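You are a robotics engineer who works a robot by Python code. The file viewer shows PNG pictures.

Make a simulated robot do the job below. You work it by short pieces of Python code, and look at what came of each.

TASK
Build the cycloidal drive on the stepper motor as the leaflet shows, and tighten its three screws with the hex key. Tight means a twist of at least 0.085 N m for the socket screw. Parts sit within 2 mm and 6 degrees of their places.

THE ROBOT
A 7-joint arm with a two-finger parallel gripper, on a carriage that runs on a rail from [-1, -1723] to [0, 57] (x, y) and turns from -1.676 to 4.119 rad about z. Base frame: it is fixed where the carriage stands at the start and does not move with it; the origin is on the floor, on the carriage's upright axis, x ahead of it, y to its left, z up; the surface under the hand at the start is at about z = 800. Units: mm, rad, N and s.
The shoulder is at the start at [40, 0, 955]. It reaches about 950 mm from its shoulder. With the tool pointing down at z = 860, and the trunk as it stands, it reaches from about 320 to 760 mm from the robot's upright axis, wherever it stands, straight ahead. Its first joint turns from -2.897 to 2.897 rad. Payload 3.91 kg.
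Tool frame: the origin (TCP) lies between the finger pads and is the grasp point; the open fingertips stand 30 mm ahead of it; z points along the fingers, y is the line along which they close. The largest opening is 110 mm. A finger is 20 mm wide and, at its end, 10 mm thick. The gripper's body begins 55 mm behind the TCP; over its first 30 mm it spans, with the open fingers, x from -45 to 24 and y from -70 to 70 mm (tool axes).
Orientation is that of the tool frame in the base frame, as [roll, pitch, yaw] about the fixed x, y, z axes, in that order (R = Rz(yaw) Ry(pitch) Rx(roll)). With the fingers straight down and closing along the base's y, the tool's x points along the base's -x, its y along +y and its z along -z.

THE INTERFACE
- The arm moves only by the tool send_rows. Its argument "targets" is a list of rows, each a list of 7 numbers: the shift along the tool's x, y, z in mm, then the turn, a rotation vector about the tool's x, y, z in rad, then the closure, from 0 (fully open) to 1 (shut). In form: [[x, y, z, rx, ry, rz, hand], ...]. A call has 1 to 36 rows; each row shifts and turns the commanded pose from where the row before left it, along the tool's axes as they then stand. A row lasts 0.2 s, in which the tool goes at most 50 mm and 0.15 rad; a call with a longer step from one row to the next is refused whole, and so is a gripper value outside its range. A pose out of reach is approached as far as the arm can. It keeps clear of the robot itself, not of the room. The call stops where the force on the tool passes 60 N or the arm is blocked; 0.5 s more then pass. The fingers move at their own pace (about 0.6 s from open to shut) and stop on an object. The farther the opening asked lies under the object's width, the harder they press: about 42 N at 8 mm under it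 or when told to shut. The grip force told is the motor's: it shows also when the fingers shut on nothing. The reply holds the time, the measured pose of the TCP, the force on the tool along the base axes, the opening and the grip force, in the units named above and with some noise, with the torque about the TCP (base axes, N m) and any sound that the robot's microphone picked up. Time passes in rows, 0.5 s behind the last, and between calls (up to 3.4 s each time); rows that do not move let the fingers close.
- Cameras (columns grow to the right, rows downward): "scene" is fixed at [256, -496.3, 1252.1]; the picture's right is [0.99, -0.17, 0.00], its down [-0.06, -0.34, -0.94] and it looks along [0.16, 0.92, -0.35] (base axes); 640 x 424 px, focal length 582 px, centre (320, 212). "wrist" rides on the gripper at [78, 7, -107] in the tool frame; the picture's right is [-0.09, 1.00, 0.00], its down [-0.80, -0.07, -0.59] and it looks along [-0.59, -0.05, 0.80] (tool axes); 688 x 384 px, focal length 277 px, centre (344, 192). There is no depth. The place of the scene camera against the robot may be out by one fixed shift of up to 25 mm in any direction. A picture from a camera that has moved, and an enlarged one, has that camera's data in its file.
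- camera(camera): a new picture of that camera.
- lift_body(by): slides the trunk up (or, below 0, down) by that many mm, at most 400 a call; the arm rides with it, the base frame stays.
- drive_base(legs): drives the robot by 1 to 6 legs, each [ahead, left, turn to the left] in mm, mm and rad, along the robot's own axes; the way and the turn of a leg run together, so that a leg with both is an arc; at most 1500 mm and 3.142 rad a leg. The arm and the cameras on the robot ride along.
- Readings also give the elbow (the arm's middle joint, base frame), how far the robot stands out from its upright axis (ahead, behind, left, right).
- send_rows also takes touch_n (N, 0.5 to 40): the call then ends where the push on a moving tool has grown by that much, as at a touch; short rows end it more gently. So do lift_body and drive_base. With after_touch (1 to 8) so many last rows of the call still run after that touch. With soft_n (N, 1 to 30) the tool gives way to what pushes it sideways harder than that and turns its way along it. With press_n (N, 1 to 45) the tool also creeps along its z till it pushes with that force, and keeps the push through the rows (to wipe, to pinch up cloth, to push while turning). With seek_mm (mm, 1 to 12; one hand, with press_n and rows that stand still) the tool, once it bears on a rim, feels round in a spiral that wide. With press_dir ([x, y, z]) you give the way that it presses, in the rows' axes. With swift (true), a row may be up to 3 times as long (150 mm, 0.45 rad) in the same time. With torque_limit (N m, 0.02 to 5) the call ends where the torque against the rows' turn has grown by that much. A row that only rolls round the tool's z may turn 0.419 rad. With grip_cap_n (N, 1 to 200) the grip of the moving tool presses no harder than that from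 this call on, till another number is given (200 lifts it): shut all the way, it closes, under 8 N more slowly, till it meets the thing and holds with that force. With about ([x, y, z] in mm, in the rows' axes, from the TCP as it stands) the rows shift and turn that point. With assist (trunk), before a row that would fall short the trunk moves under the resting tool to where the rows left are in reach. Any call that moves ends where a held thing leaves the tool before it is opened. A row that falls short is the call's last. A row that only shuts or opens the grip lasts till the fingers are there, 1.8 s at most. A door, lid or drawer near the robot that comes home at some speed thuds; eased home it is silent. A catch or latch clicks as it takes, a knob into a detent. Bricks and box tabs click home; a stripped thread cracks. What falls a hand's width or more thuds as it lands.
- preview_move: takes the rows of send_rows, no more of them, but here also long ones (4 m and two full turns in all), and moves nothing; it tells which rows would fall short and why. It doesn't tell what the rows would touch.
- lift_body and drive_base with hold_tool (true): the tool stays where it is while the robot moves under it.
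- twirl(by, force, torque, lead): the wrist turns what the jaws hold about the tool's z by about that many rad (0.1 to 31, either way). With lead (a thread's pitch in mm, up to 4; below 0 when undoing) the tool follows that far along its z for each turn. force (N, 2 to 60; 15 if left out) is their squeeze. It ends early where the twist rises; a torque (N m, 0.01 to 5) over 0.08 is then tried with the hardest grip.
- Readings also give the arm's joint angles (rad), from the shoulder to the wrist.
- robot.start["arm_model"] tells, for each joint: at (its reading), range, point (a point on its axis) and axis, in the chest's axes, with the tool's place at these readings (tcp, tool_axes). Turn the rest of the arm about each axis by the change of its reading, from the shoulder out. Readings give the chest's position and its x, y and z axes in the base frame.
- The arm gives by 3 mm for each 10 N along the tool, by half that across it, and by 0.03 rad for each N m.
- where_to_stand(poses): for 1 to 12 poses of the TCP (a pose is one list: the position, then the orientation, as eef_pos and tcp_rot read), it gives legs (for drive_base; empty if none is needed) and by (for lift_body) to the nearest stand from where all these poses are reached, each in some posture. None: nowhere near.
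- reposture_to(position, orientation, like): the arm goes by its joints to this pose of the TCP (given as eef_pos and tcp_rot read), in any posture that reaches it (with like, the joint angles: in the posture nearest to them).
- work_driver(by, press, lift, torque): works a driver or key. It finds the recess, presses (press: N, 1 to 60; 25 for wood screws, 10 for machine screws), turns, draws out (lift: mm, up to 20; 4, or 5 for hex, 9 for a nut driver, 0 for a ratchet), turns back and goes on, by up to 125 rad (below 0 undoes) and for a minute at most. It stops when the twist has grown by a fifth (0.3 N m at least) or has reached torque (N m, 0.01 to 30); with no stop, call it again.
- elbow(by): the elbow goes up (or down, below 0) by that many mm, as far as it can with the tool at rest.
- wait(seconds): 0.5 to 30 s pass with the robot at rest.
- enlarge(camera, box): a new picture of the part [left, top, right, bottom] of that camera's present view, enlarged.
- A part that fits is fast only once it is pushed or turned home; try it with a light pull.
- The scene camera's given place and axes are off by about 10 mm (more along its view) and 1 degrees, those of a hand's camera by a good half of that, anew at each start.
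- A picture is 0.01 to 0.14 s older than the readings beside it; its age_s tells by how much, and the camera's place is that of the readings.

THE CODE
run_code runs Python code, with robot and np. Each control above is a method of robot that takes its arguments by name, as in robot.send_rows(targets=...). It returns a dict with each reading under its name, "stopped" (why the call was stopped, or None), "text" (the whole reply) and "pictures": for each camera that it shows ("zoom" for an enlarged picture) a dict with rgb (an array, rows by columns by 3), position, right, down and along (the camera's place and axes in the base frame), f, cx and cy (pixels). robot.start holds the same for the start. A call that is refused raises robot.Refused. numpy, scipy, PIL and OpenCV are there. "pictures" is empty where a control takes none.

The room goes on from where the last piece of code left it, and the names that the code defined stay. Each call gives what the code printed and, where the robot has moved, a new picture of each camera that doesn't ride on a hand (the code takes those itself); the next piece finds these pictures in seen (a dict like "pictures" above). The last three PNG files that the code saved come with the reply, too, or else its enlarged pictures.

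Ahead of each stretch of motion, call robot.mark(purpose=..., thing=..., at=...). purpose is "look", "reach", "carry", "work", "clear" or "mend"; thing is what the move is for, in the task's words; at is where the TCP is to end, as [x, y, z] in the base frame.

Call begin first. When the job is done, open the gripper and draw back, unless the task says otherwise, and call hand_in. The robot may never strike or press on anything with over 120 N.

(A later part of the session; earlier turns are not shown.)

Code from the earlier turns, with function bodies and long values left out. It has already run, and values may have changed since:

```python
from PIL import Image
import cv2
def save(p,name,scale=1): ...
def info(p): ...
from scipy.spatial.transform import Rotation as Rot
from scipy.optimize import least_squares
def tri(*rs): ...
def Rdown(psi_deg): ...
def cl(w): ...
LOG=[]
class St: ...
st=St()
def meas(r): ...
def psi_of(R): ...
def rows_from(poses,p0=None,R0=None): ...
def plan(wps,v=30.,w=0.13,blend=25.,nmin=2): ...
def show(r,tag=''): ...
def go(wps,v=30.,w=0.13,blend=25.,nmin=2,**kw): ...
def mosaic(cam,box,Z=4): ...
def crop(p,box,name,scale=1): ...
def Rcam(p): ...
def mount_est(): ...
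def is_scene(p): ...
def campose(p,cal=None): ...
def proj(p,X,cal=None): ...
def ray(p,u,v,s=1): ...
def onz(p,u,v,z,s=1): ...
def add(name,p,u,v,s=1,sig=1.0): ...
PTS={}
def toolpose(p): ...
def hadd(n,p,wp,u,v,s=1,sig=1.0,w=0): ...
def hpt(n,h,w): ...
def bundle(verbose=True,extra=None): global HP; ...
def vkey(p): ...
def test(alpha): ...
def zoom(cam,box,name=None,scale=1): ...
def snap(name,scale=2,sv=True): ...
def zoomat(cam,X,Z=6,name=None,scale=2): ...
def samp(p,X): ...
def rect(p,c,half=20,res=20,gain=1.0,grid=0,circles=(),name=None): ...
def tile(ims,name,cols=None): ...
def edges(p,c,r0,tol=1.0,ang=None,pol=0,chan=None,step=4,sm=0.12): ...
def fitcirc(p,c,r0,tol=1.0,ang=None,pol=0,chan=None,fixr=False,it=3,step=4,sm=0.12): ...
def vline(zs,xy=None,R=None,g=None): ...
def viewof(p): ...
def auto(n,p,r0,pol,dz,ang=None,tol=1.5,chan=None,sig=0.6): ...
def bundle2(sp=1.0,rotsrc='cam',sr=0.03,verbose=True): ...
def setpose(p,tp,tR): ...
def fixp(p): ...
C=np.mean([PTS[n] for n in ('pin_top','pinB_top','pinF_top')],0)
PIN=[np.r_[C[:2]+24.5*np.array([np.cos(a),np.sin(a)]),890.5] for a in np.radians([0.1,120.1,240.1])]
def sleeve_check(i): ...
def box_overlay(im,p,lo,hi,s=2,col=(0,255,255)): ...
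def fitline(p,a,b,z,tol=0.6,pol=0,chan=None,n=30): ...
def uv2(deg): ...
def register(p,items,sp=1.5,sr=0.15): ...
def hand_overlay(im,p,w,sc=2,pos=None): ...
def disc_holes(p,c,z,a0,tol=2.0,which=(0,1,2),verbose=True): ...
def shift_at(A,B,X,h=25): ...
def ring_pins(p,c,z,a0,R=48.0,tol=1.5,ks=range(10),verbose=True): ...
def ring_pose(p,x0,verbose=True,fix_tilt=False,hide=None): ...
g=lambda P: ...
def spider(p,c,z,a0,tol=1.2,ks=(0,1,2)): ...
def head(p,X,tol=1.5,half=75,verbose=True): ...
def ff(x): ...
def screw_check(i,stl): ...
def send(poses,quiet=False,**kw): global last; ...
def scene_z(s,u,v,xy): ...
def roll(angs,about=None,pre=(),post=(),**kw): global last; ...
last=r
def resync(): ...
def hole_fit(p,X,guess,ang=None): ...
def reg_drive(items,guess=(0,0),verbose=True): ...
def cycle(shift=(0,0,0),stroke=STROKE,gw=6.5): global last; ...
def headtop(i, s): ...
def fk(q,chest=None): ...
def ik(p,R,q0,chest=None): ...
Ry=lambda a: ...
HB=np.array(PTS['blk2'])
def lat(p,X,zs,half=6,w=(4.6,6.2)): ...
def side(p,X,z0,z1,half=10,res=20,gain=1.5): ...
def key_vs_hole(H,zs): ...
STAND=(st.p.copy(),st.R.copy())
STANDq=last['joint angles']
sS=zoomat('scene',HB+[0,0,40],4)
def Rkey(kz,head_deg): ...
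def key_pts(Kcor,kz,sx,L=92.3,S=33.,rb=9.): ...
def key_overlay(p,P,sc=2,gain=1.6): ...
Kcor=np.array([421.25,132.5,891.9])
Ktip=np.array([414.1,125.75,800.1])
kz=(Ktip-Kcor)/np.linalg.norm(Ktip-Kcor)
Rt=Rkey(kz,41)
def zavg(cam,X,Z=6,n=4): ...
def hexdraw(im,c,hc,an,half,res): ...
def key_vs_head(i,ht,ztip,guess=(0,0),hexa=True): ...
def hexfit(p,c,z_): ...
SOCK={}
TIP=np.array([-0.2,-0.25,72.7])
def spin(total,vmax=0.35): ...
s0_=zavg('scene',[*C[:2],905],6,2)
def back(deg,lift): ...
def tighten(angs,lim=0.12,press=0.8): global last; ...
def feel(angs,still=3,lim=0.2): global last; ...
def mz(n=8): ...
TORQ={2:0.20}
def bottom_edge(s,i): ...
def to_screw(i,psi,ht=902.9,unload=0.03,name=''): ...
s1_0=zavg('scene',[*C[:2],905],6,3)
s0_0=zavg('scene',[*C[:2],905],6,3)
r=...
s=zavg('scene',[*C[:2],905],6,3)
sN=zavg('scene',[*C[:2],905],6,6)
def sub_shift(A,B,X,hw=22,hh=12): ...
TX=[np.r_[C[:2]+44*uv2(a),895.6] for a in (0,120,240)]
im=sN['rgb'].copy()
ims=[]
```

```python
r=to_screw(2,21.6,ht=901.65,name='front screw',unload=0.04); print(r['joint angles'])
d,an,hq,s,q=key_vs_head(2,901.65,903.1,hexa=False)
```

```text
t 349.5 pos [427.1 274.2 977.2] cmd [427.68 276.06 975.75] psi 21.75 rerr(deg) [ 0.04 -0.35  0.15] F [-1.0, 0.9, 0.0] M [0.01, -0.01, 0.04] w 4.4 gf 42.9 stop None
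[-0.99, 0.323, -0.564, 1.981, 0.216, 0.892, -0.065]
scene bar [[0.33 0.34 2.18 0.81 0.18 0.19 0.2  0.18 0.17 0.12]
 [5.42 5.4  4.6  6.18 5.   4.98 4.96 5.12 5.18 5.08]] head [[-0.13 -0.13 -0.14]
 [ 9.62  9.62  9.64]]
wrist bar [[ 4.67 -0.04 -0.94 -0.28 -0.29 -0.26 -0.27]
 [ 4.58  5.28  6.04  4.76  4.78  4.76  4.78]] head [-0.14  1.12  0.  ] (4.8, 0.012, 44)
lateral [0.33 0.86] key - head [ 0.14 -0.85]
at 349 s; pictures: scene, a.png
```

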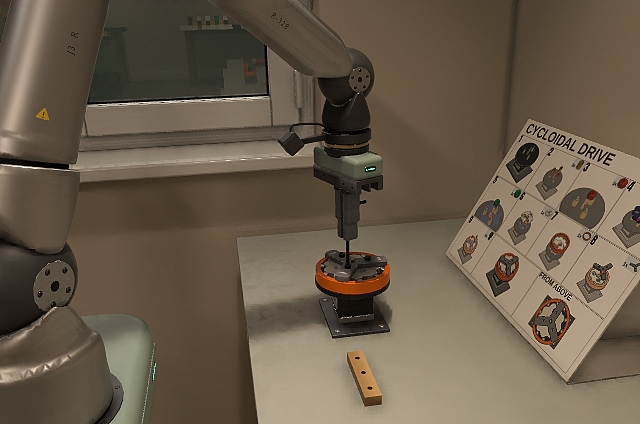

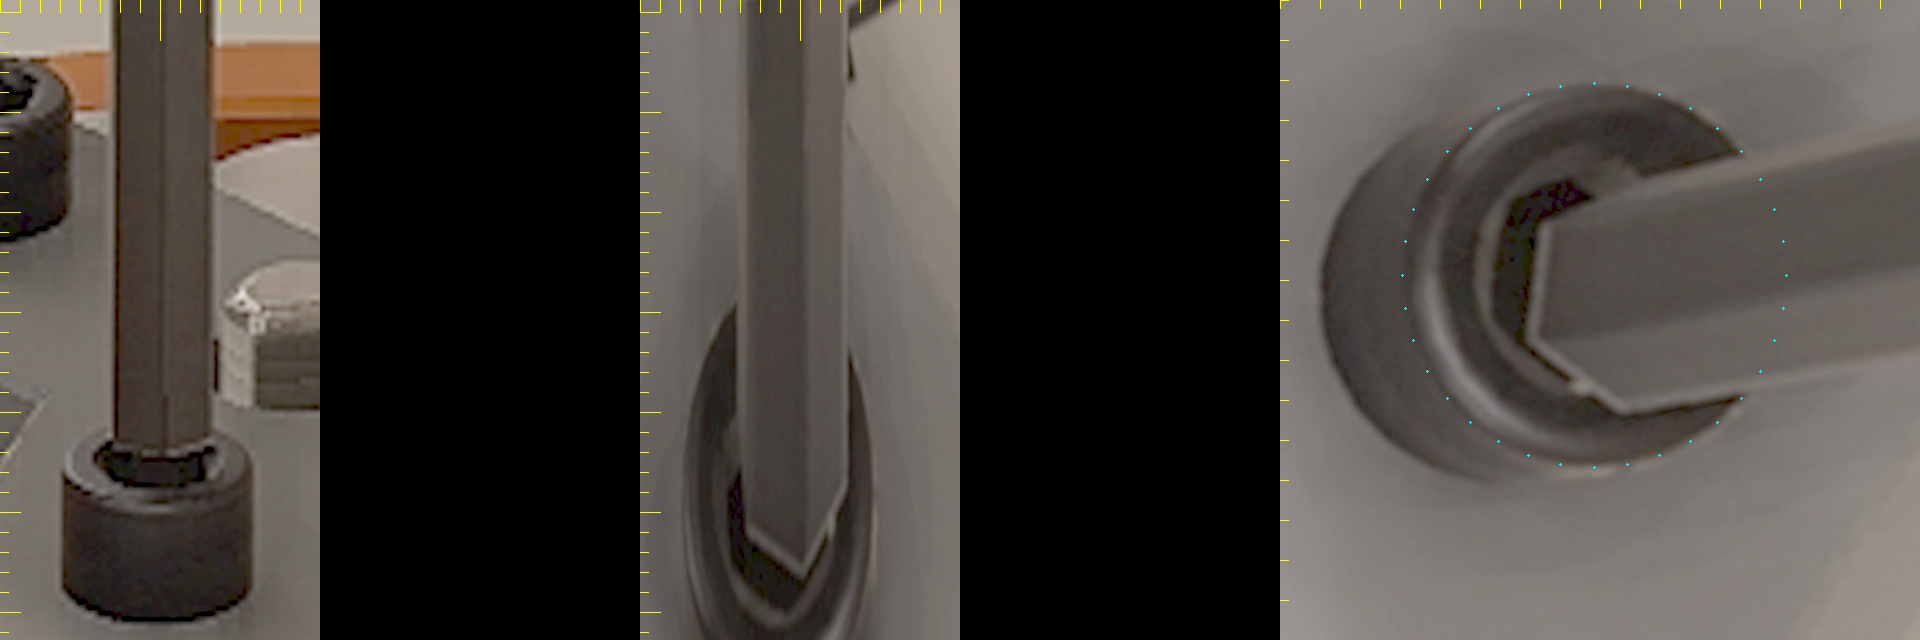

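```python
z0=st.p[2]; ze=last['eef_pos'][2]
robot.mark(purpose='work',thing='front screw',at=[float(st.p[0]),float(st.p[1]),969.7])
r=send(vline([z0-a for a in (0.5,1.2,2.0,2.9,3.8,4.7,5.5,6.2,6.9,7.6,8.3)],xy=st.p[:2]-0.85*d),touch_n=5)
dn=ze-r['eef_pos'][2]; print('down',dn, r['stopped']); st.p[2]=z0-dn
if dn>4.3:
    r=feel([0.05,0.07,0.05,0.025],still=2,lim=0.26)
d,an,hq,s,q=key_vs_head(2,901.65,903.0,hexa=False)
```

```text
t 352.0 pos [428.1 275.6 971.2] cmd [427.56 276.78 971.2 ] psi 21.75 rerr(deg) [ 0.04 -0.35  0.15] F [0.0, 0.6, -0.4] M [-0.01, 0.0, 0.02] w 4.4 gf 41.8 stop stopped in row 10: the force on the tool changed by as much as was asked; the commanded pose now lies on the row's line, as far along as the tool got
down 6.0 stopped in row 10: the force on the tool changed by as much as was asked; the commanded pose now lies on the row's line, as far along as the tool got
turned 10.54
 t 353.5 pos [427.9 275.6 971.2] cmd [427.56 276.78 969.75] psi 11.21 rerr(deg) [-0.24 -0.46 -0.  ] F [0.5, 0.1, 0.1] M [0.02, -0.03, 0.13] w 4.5 gf 41.9 stop stopped in row 6: the torque grew by the amount asked; the commanded pose is now the measured one
scene bar [[-0.23 -0.22 -0.23 -0.22 -0.21 -0.25 -0.22 -0.21 -0.2  -0.17]
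 [ 4.82  4.8   4.86  4.88  4.86  4.98  4.96  4.98  5.04  5.02]] head [[-0.13 -0.14 -0.15]
 [ 9.62  9.6   9.62]]
wrist bar [[ 4.13 -0.72 -0.95 -0.96 -0.93 -0.88 -0.87]
 [ 4.9   5.24  4.74  4.8   4.74  4.88  4.86]] head [-0.53  1.18  0.  ] (4.8, 0.03, 44)
lateral [-0.08  0.31] key - head [-0.15 -0.31]
at 353 s; pictures: scene, a.png
```

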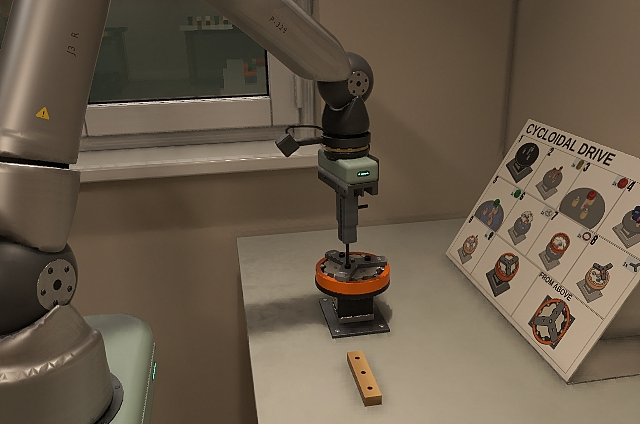

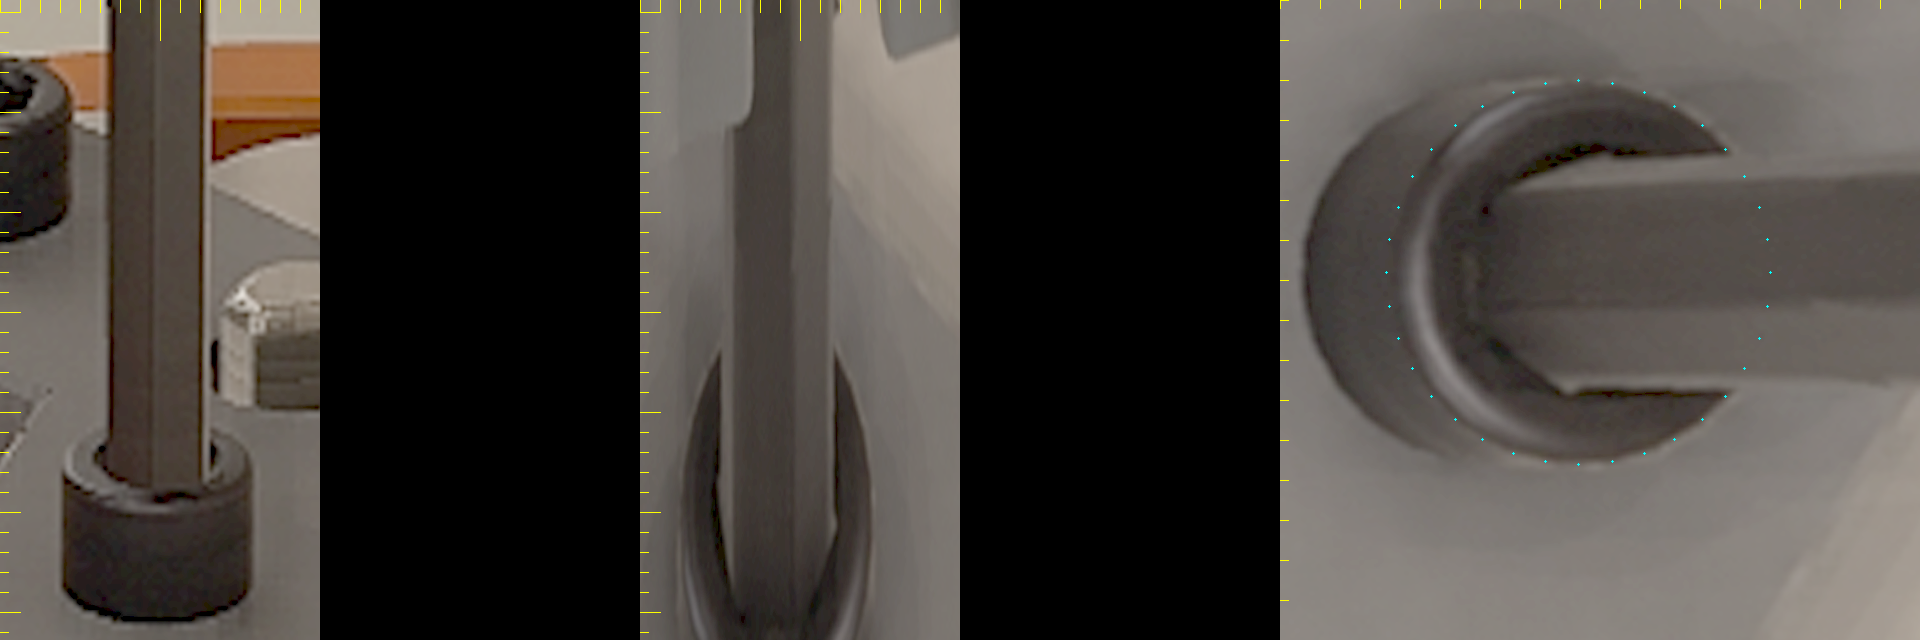

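```python
TORQ[2]=0.26
R1=st.R@Rot.from_rotvec([0,0,-0.05]).as_matrix(); p0=st.p.copy()
ps0=[(p0,R1,1.0),(p0+[0,0,2.5],R1,1.0),(p0+[0,0,7],R1,1.0)]
Rn=Rdown(40); tgt=HB+[0,0,5]-Rn@TIP
sv=(st.p,st.R); st.p,st.R=ps0[-1][0],R1
ps1=plan([(p0+[-1,-12,16],Rdown(16),1.0),(np.array([421,195,975.]),Rdown(28),1.0),(tgt+[0,6,25],Rdown(39),1.0),(tgt,Rn,1.0)],v=19,w=0.12,blend=12); st.p,st.R=sv
for a in ps0+ps1: print(np.round(a[0]+a[1]@TIP),end=' ')
robot.mark(purpose='carry',thing='hex key',at=[float(v) for v in tgt-[0,0,18]])
r=send(ps0+ps1)
d,sl,s,q=key_vs_hole(HB,[823,824,825,828,831,834,837])
save(q,'w.png',2)
```

```text
[428. 277. 897.] [428. 277. 900.] [428. 277. 904.] [427. 271. 909.] [426. 255. 911.] [425. 236. 909.] [423. 218. 906.] [422. 199. 902.] [420. 184. 892.] [419. 170. 879.] [417. 157. 866.] [416. 143. 853.] [415. 132. 838.] [415. 128. 824.] [415. 126. 818.]  t 356.8 pos [414.5 125.1 892.1] cmd [414.49 126.49 891.03] psi 39.85 rerr(deg) [-0.29 -0.69 -0.15] F [-0.1, -0.3, -0.6] M [0.01, 0.01, 0.02] w 4.4 gf 42.8 stop None
hole [-0.08 -0.01  0.  ] (3.37, 0.026, 90) n [ 0.97 -0.25] bar [[-0.01 -0.01 -0.01 -0.03 -0.04 -0.06 -0.07]
 [ 5.54  5.54  5.54  5.54  5.52  5.52  5.5 ]] slope deg -0.26587924439598665
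hole [-0.38  1.56  0.  ] (3.19, 0.037, 71) n [ 0.49 -0.87] bar [[-0.28 -0.12 -0.13  0.11 -0.28 -0.3  -0.3 ]
 [ 5.36  4.96  5.02  4.58  5.36  5.4   5.36]] slope deg -0.6558354695100997
key - hole [-0.39 -1.79] lean deg [-0.09  0.7 ]
at 357 s; pictures: scene, a.png, w.png
```

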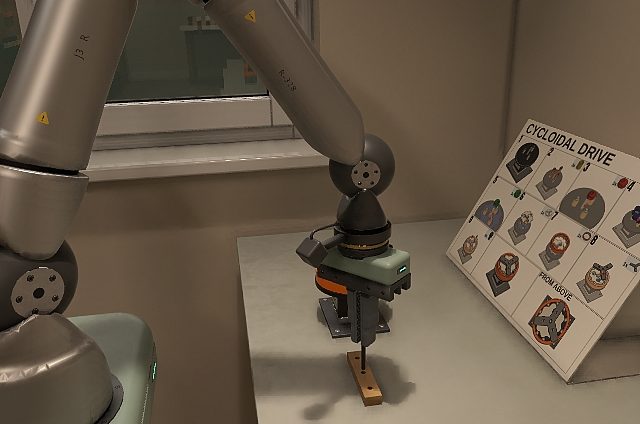

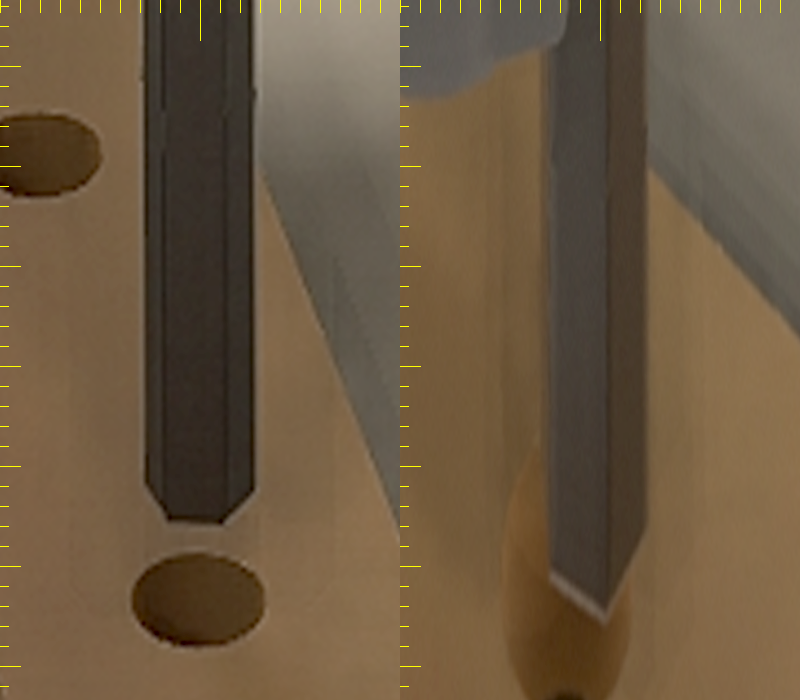

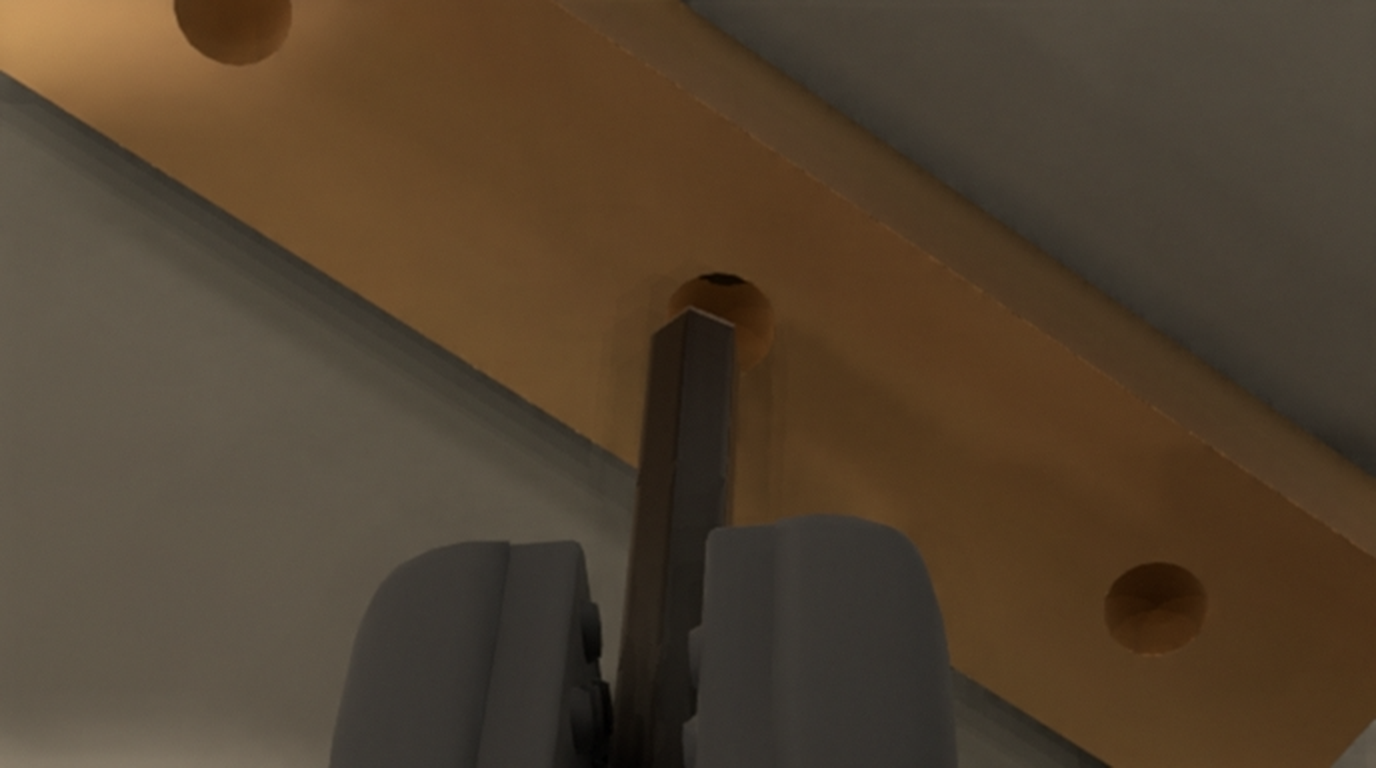

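```python
r=send(vline([st.p[2]-2.6,st.p[2]-4.7,st.p[2]-5.5],xy=st.p[:2]+[0.38,1.7]))
d,sl,s,q=key_vs_hole(HB,[823,824,825,828,831,834,837])
save(q,'w.png',2)
```

```text
t 357.6 pos [415.2 126.5 887.5] cmd [414.87 128.19 885.53] psi 39.80 rerr(deg) [-0.11 -0.54 -0.2 ] F [0.4, -0.3, -0.3] M [0.0, -0.03, 0.01] w 4.4 gf 42.2 stop None
hole [-0.06  0.02  0.  ] (3.38, 0.018, 78) n [ 0.97 -0.25] bar [[0.42 0.42 0.41 0.4  0.39 0.37 0.36]
 [5.52 5.52 5.54 5.52 5.5  5.5  5.48]] slope deg -0.2529445784523979
hole [-0.76  1.7   0.  ] (3.42, 0.039, 54) n [ 0.48 -0.88] bar [[-1.41 -1.43 -1.42 -1.42 -1.37 -1.4  -1.47]
 [ 4.9   4.9   4.88  4.88  4.86  4.96  4.74]] slope deg -0.06946394673408712
key - hole [ 0.42 -0.26] lean deg [-0.28 -0.07]
at 358 s; pictures: scene, a.png, w.png
```

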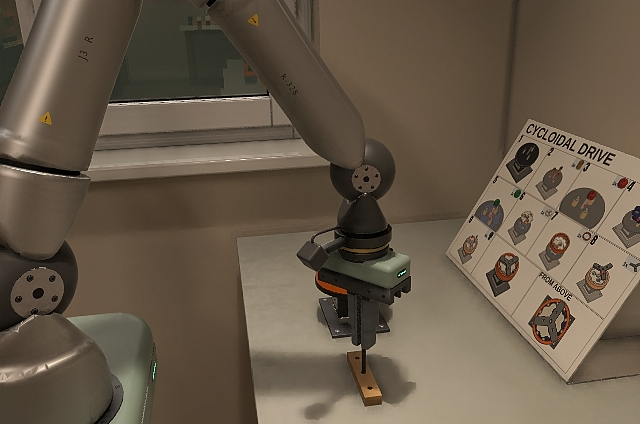

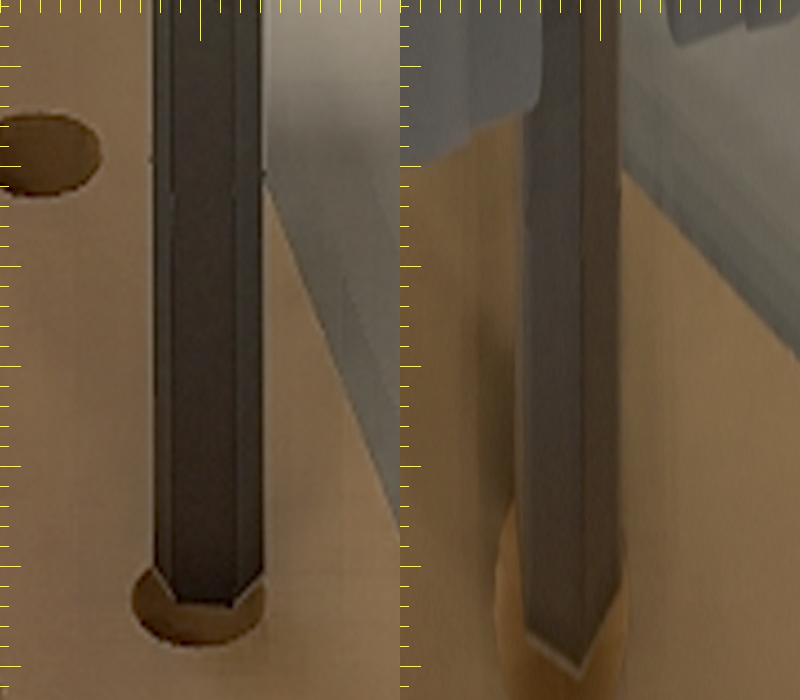

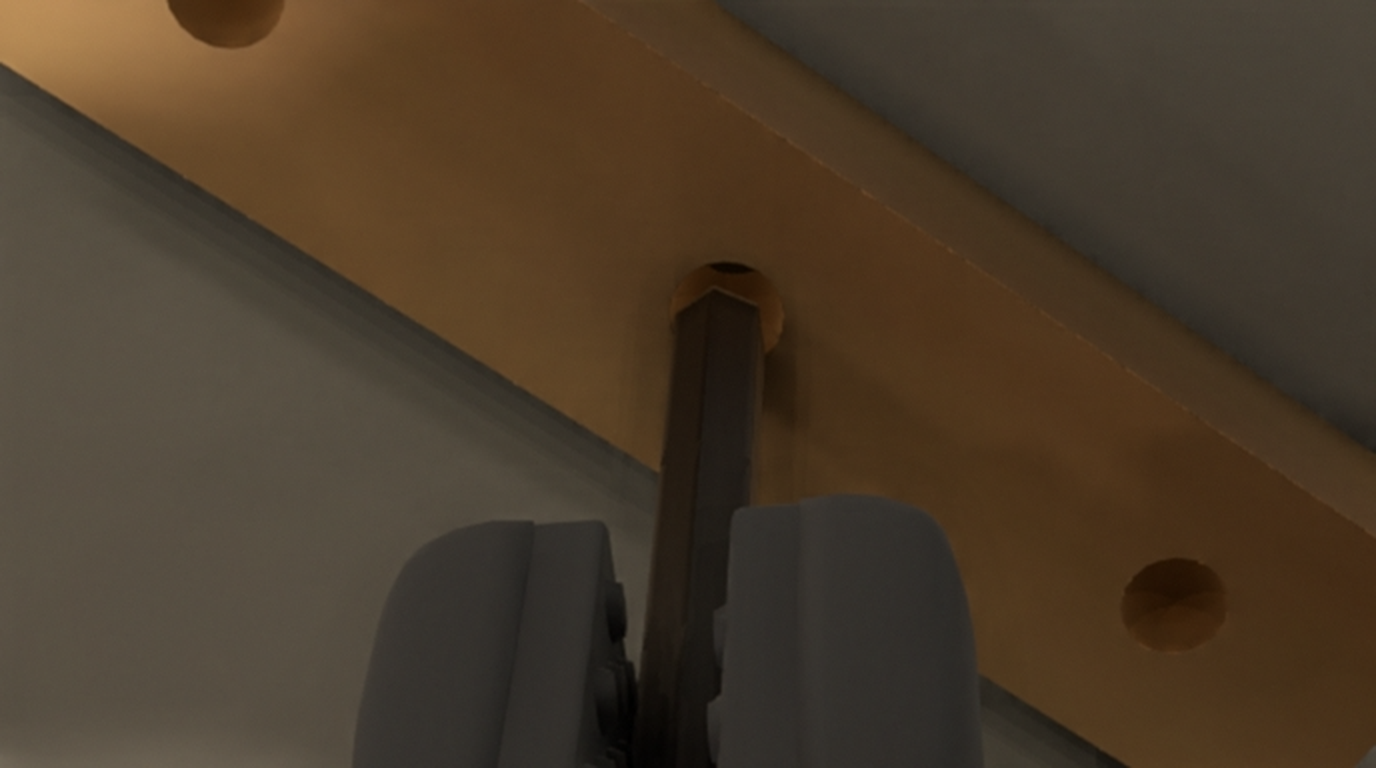

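```python
z0=st.p[2]
r=send(vline([z0-a for a in (0.5,1.1,1.8,2.7,4,6,8.5,11,13,14,14.6)],xy=st.p[:2]-0.8*d),touch_n=3)
print(z0-st.p[2])
d,sl,s,q=key_vs_hole(HB,[818,820,822,825,828])
s=zoomat('scene',HB+[0,0,35],5,'b.png')
```

```text
t 360.3 pos [414.8 127.  871.8] cmd [414.53 128.4  870.93] psi 39.80 rerr(deg) [-0.11 -0.54 -0.2 ] F [0.1, 0.6, -0.5] M [-0.02, 0.03, 0.03] w 4.4 gf 42.6 stop None
14.600000000000023
hole [-0.06  0.05  0.  ] (3.4, 0.026, 79) n [ 0.97 -0.25] bar [[-0.45 -0.44 -0.47 -0.47 -0.48]
 [ 5.54  5.56  5.54  5.5   5.52]] slope deg -0.2030736489071227
hole [-0.48  1.7   0.  ] (3.37, 0.01, 69) n [ 0.48 -0.88] bar [[-1.56 -1.73 -1.74 -0.44 -0.31]
 [ 5.16  4.9   4.8   5.6   5.9 ]] slope deg 9.054908952162261
key - hole [-0.47 -0.31] lean deg [ -3.31 -12.09]
at 360 s; pictures: scene, a.png, b.png
```

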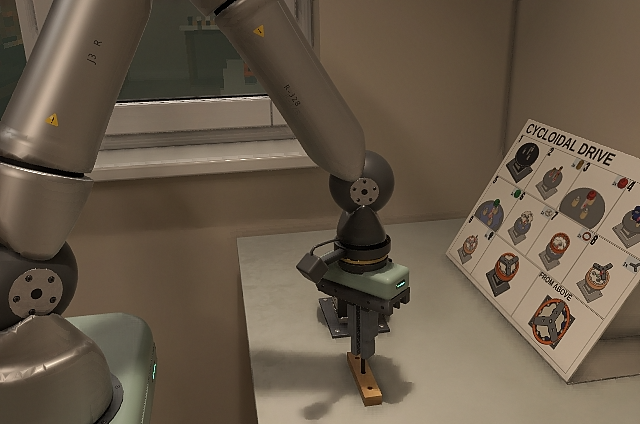

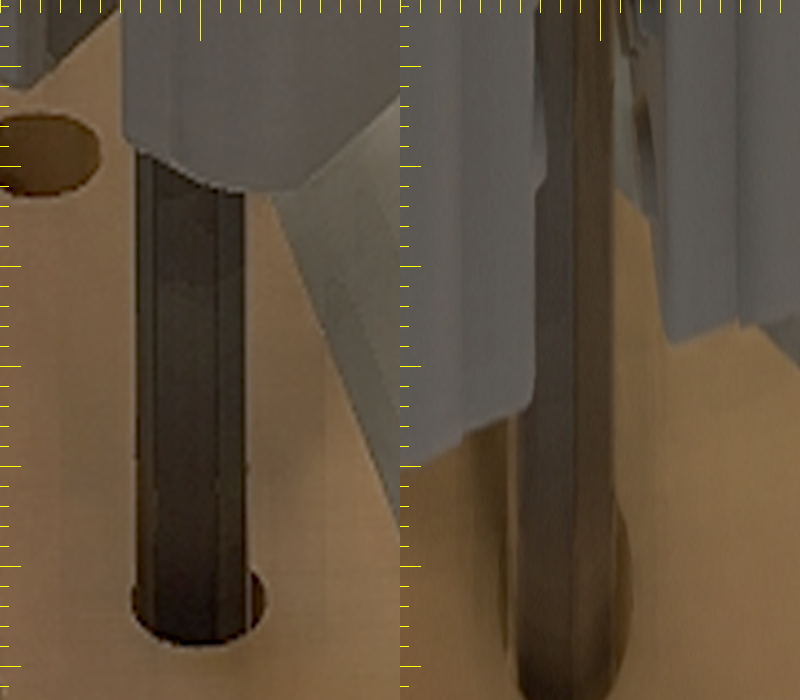

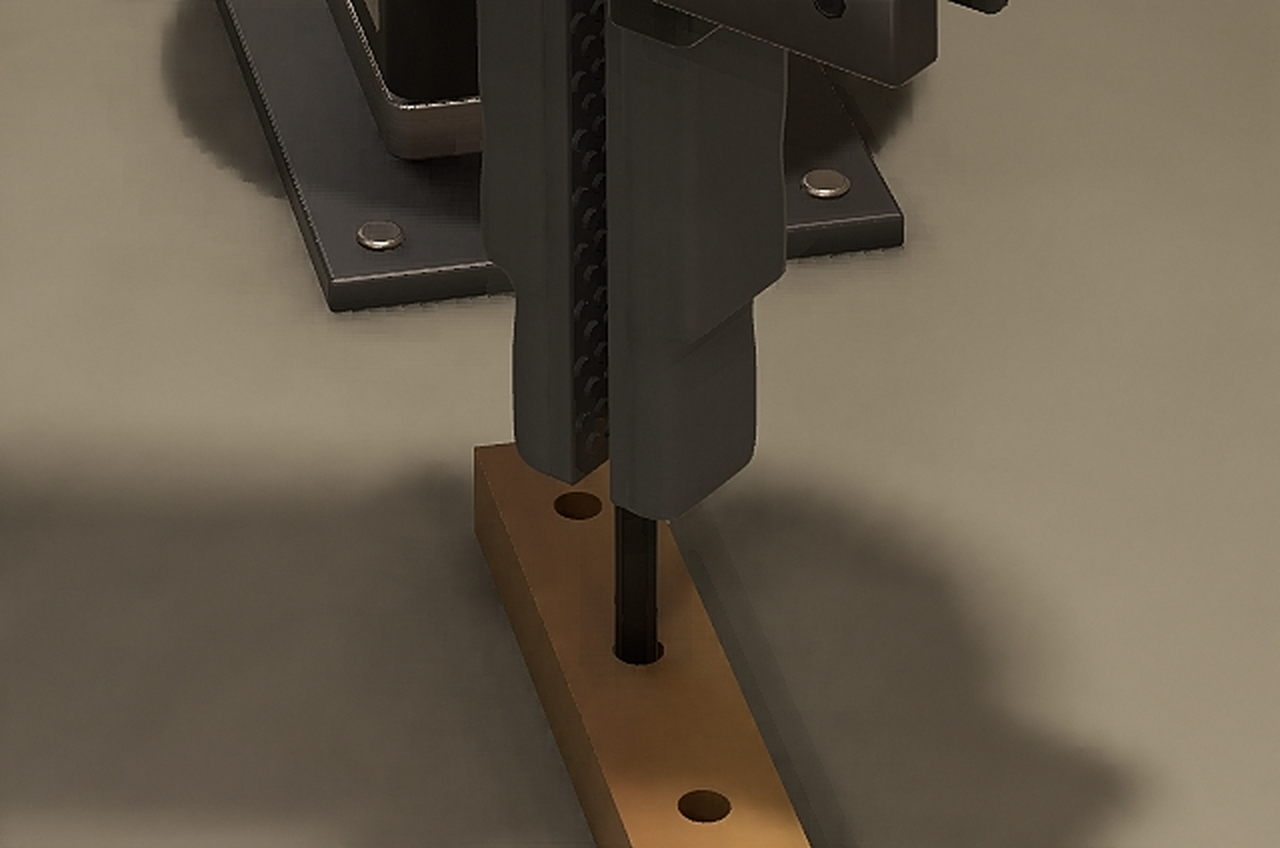

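```python
st.R=Rot.from_rotvec(np.radians([-0.15,-0.5,-0.15])).as_matrix()@st.R
st.p=np.r_[HB[:2]+[-0.45,-0.25],800.2]-st.R@TIP; print(st.p)
robot.mark(purpose='clear',thing='hex key',at=[float(v) for v in st.p])
r=send([(st.p,st.R,cl(7.5)),(st.p,st.R,cl(14)),(st.p,st.R,cl(24))])
s=zoomat('scene',HB+[5,0,45],5); q=zoomat('wrist',Kcor+kz*45,3)
Image.fromarray(key_overlay(s,key_pts(Kcor,kz,-Rt[:,0]))).save('b.png'); Image.fromarray(key_overlay(q,key_pts(Kcor,kz,-Rt[:,0]))).save('a.png')
```

```text
[413.4  126.43 872.89]
 t 361.2 pos [414.8 127.  871.8] cmd [413.4  126.43 872.89] psi 39.80 rerr(deg) [ 0.04 -0.04 -0.05] F [1.1, 0.2, 0.2] M [0.02, 0.02, 0.03] w 23.2 gf 0.1 stop None
at 361 s; pictures: scene, b.png, a.png
```

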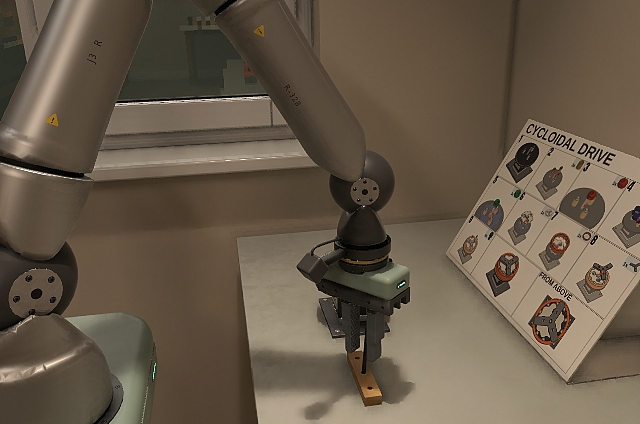

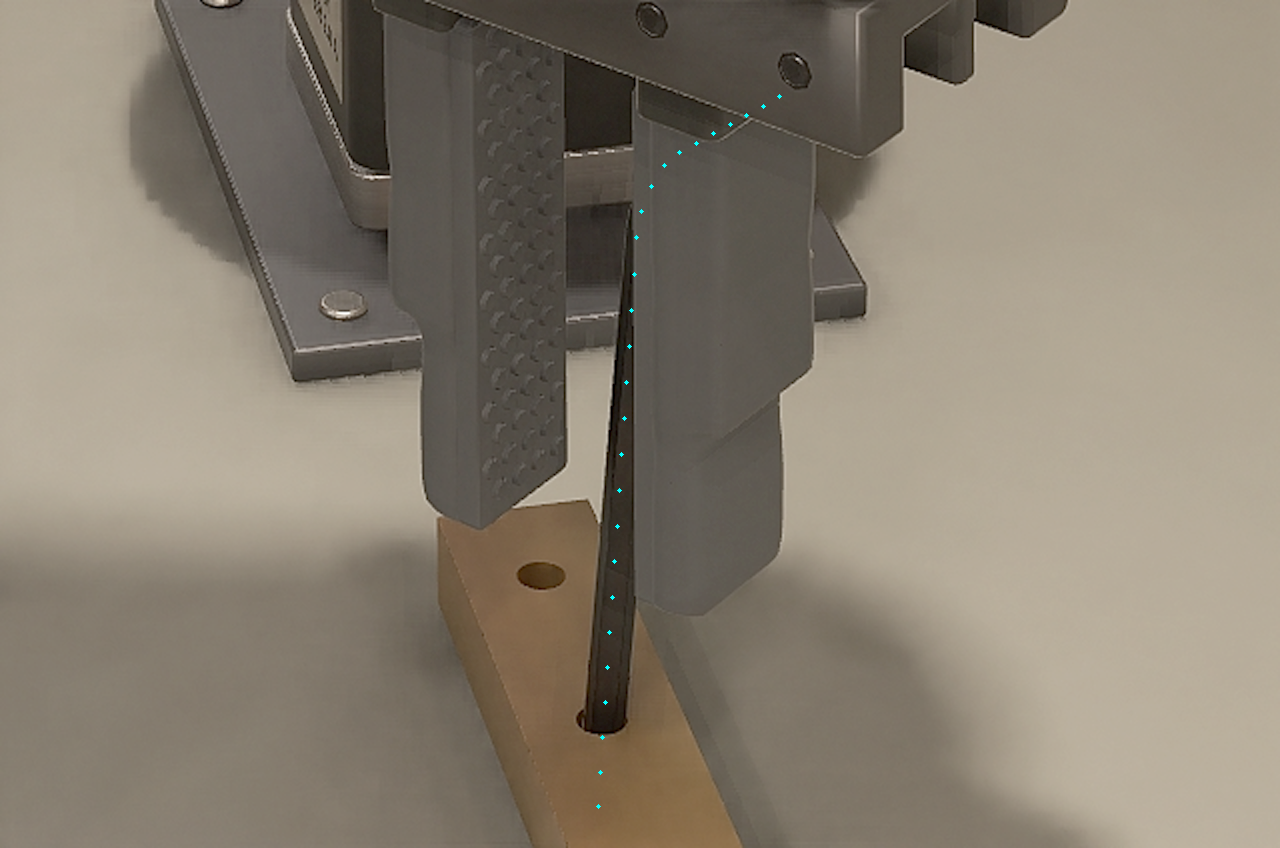

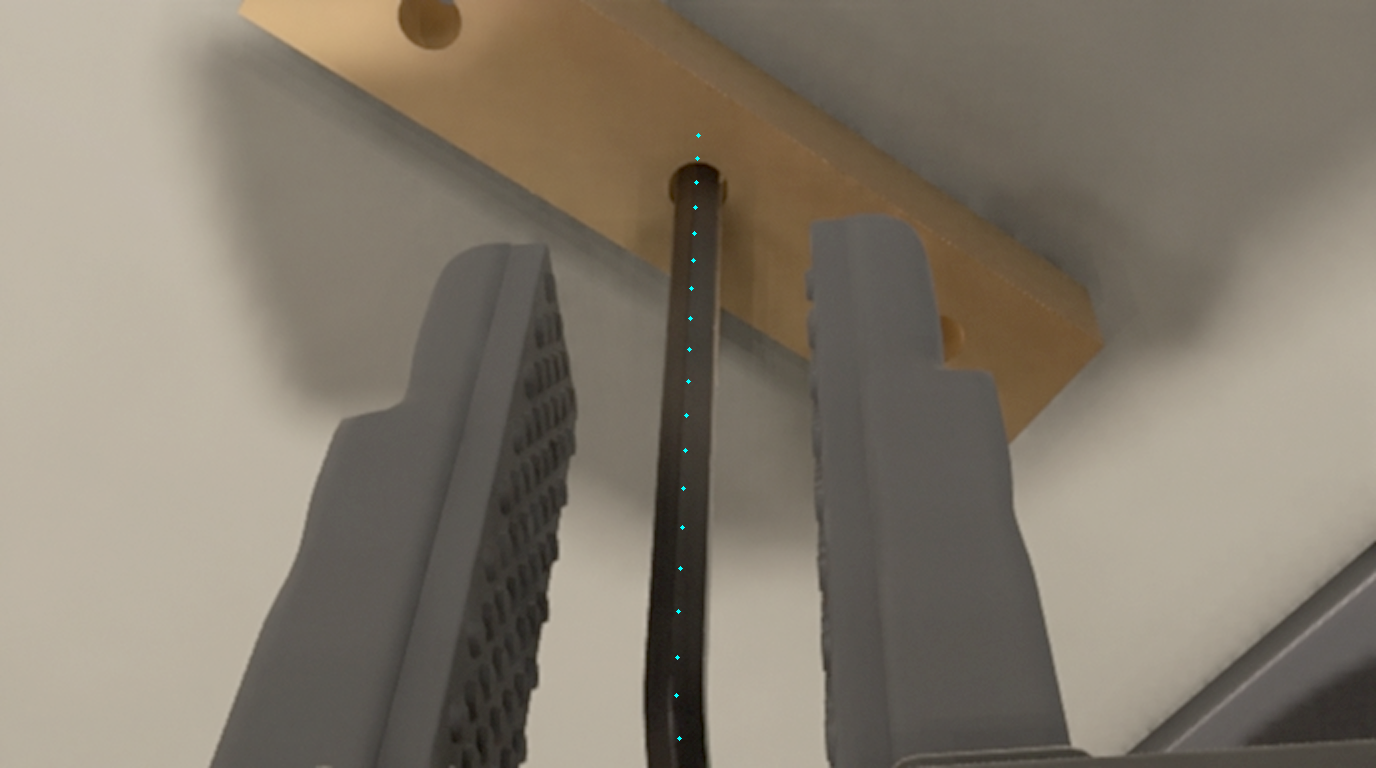

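```python
Ps,Rs_=STAND; zS=Rs_[:,2]
pre=Ps-12*zS
wps=[(st.p+[0,0,58],Rdown(39),cl(26)),(st.p+[-4,4,67],Rdown(27)@Ry(-4),cl(26)),(np.array([396,146,938.]),Rdown(-8)@Ry(-20),cl(26)),(Ps-27*zS+[-2,2,0],Rdown(-47)@Ry(-42),cl(26)),(pre,Rs_,cl(26))]
ps=plan(wps,v=17,w=0.125,blend=7)
Kc2=Kcor+2.2*np.r_[uv2(40)[:2],0]; kz2=(Ktip-Kc2)/np.linalg.norm(Ktip-Kc2)
Kp=np.array([Ktip-t*kz2 for t in np.linspace(0,92,93)]+[Kc2-t*Rt[:,0] for t in np.linspace(0,33,34)])
for a in ps:
    F=np.array([a[0]+a[1]@[x_,y_,z_] for x_ in (-10,-5,0,5,10) for y_ in (-23,-18,-13,13,18,23) for z_ in (30,25,20,10,0,-10,-20)])
    print(np.round(a[0]),round(psi_of(a[1])),round(np.linalg.norm(F[:,None]-Kp[None],axis=2).min(),1))
print(robot.preview_move(targets=rows_from(ps))['text'])
```

```text
[413. 126. 879.] 40 12.6
[413. 126. 894.] 40 12.7
[413. 126. 911.] 39 12.8
[413. 126. 927.] 39 13.8
[412. 128. 935.] 34 17.6
[410. 130. 939.] 27 20.6
[407. 133. 940.] 21 21.0
[405. 136. 939.] 15 21.0
[402. 139. 939.] 9 21.3
[400. 141. 939.] 2 21.8
[397. 144. 938.] -4 22.8
[395. 147. 935.] -10 21.8
[393. 150. 928.] -16 18.6
[391. 152. 921.] -21 17.4
[390. 155. 913.] -27 18.8
[388. 158. 906.] -33 20.0
[386. 160. 899.] -40 21.2
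[385. 162. 891.] -47 20.1
[390. 156. 884.] -49 11.6
[393. 153. 880.] -50 8.1
every row is in reach
at 361 s; pictures: scene
```

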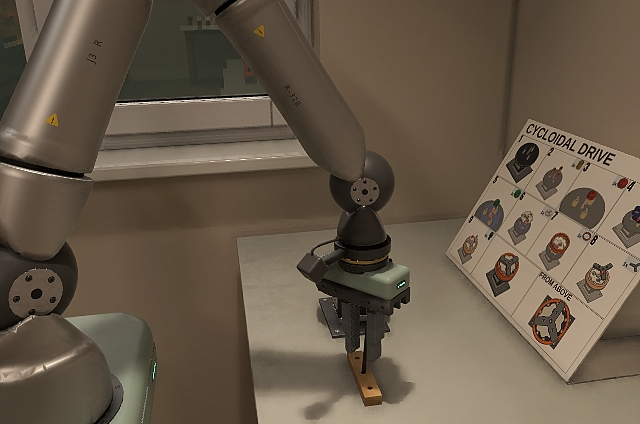

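```python
robot.mark(purpose='reach',thing='hex key',at=[float(v) for v in Ps])
r=send(ps); print(r['joint angles'],STANDq)
s=zoomat('scene',HB+[0,0,45],5); im=key_overlay(s,key_pts(Kc2,kz2,-Rt[:,0])); hand_overlay(im,s,26); Image.fromarray(im).save('b.png')
q=zoomat('wrist',HB+[0,0,30],2.5); Image.fromarray(key_overlay(q,key_pts(Kc2,kz2,-Rt[:,0]))).save('w.png')
it=[]
for nm in ('blk1','blk2','blk3'):
    X=np.array(PTS[nm]); qq=zoomat('wrist',X,6)
    h=fitcirc(qq,X+[1.2,-1.6,0],3.4,2.0,None,1); h=fitcirc(qq,h[0],h[1],0.4,None,1); print(nm,h[0]-X,h[1:]); it.append((X,h[0]))
x=register(qq,it)
```

```text
t 365.7 pos [395.  153.6 879.5] cmd [392.61 153.07 880.47] psi -50.17 rerr(deg) [-0.17 -0.11 -0.19] F [-0.1, 0.1, -0.2] M [0.0, -0.03, 0.0] w 26.7 gf 0.1 stop None
[-1.691, 0.906, -1.203, 2.419, 0.129, 0.283, 1.435] [-1.642, 0.894, -1.164, 2.423, 0.059, 0.244, 1.494]
blk1 [-0.19 -1.82  0.  ] (3.37, 0.017, 90)
blk2 [-0.04 -1.92  0.  ] (3.35, 0.012, 81)
blk3 [ 0.11 -2.36  0.  ] (3.32, 0.047, 90)
hand offset [ 0.52  1.29 -0.39] rot [ 0.06 -0.   -0.05] res [0.08 0.06 0.06]
at 366 s; pictures: scene, b.png, w.png
```

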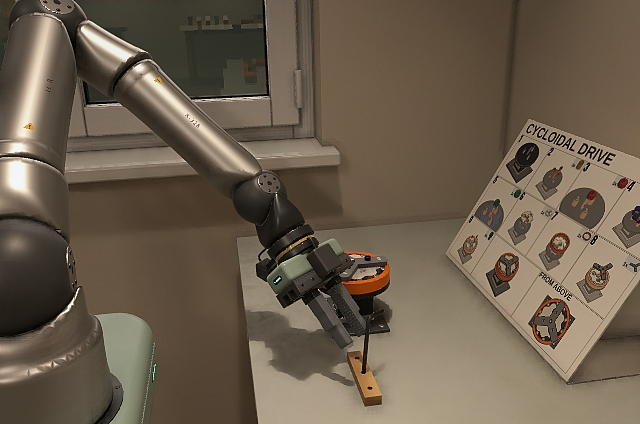

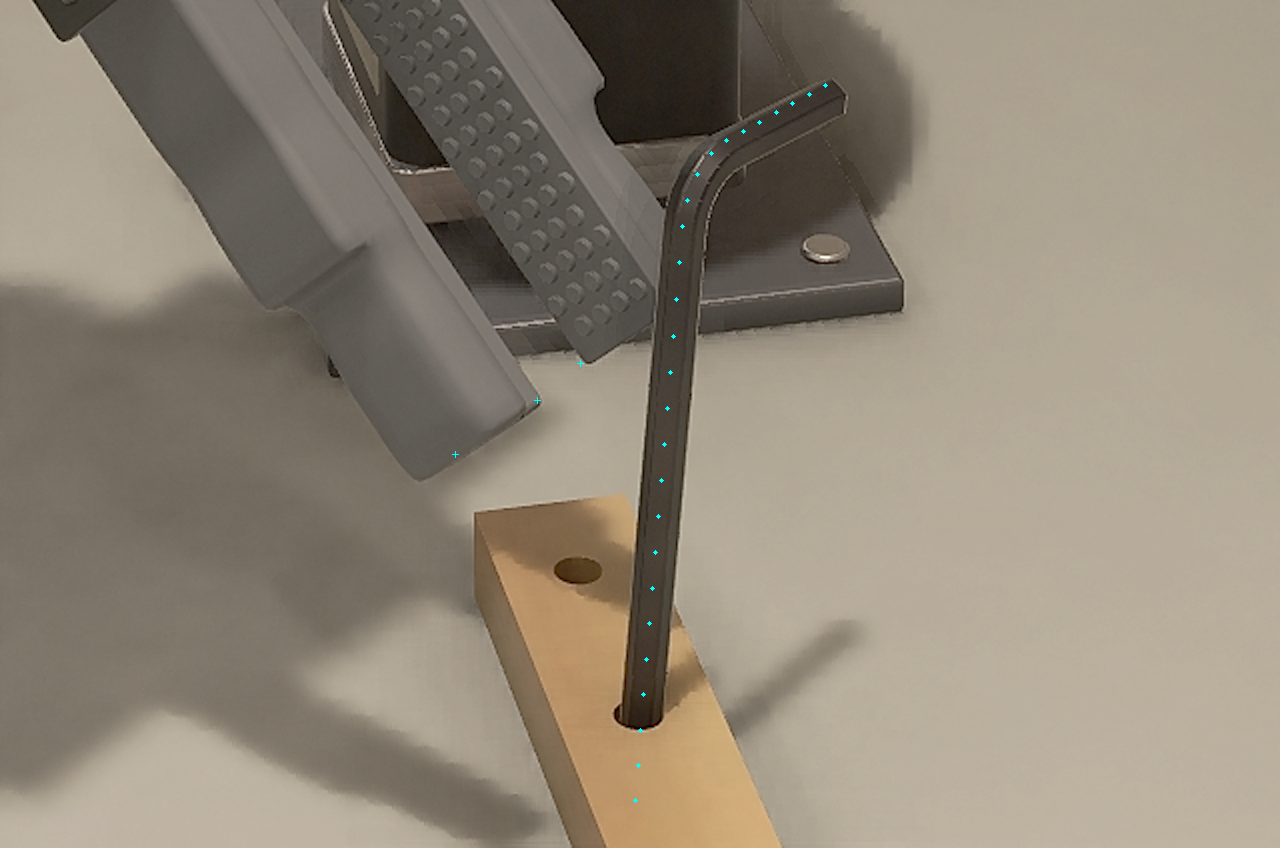

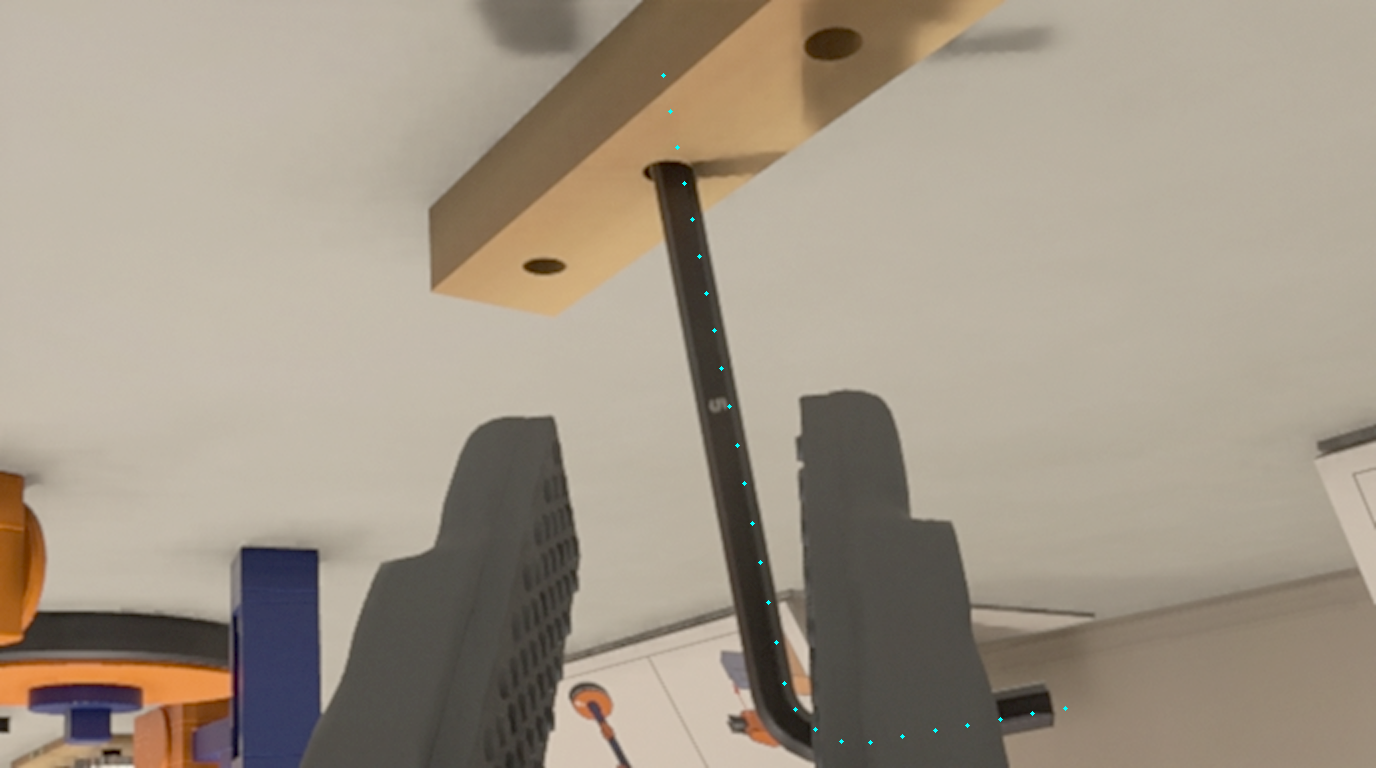

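```python
s=zavg('scene',HB+[0,0,35],5,2); q=zavg('wrist',HB+[0,0,25],3,2)
zs=np.array([818,822,826,830,834,838,842,846.]); R_=[]
for p_,off in ((s,np.zeros(2)),(q,np.array([-0.04,-1.92]))):
    n,o=lat(p_,HB,zs,half=9); c=np.polyfit(zs-HB[2],o[:,0]-off@n,1); print(n,o.T,np.degrees(c[0]),c[1]); R_.append((n,c))
N=np.array([a[0] for a in R_]); sl2=np.linalg.solve(N,[a[1][0] for a in R_]); b2=np.linalg.solve(N,[a[1][1] for a in R_])
print('lean',np.degrees(sl2),'base',b2); u_=np.r_[uv2(130)[:2]]; y_=np.r_[uv2(40)[:2]]
kg=b2+sl2*42; print('key at grip height: along u',kg@u_,'along y',kg@y_)
# finger corner in the scene: now and at the first standing
im0=key_overlay(sS,np.zeros((0,3))); hand_overlay(im0,sS,5.3,pos=Ps)
im1=key_overlay(s,np.zeros((0,3))); hand_overlay(im1,s,26.7)
def cut(im,p,X,Z):
    u=(proj(p,X)*2).astype(int); h=int(20*Z); return cv2.resize(im[u[1]-h:u[1]+h,u[0]-h:u[0]+h],(640,640),interpolation=cv2.INTER_CUBIC)
tile([cut(im0,sS,Ps+Rs_@[0,-2.6,30],4),cut(im1,s,st.p+st.R@[0,-13.3,30],5)],'a.png')
```

```text
[ 0.97 -0.25] [[0.65 0.98 1.26 1.5  1.82 2.11 2.38 2.64]
 [5.5  5.6  5.56 5.52 5.52 5.62 5.72 5.68]] 4.058451048843245 0.34530635114940167
[-0.82 -0.58] [[-0.16 -0.65 -1.13 -1.65 -2.15 -2.67 -3.14 -3.65]
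 [ 5.56  5.5   5.5   5.58  5.5   5.54  5.56  5.54]] -7.161972439135139 -0.7057352930211537
lean [5.41 4.75] base [0.49 0.53]
key at grip height: along u 0.20788465947075047 along y 5.994345324546599
at 366 s; pictures: a.png
```

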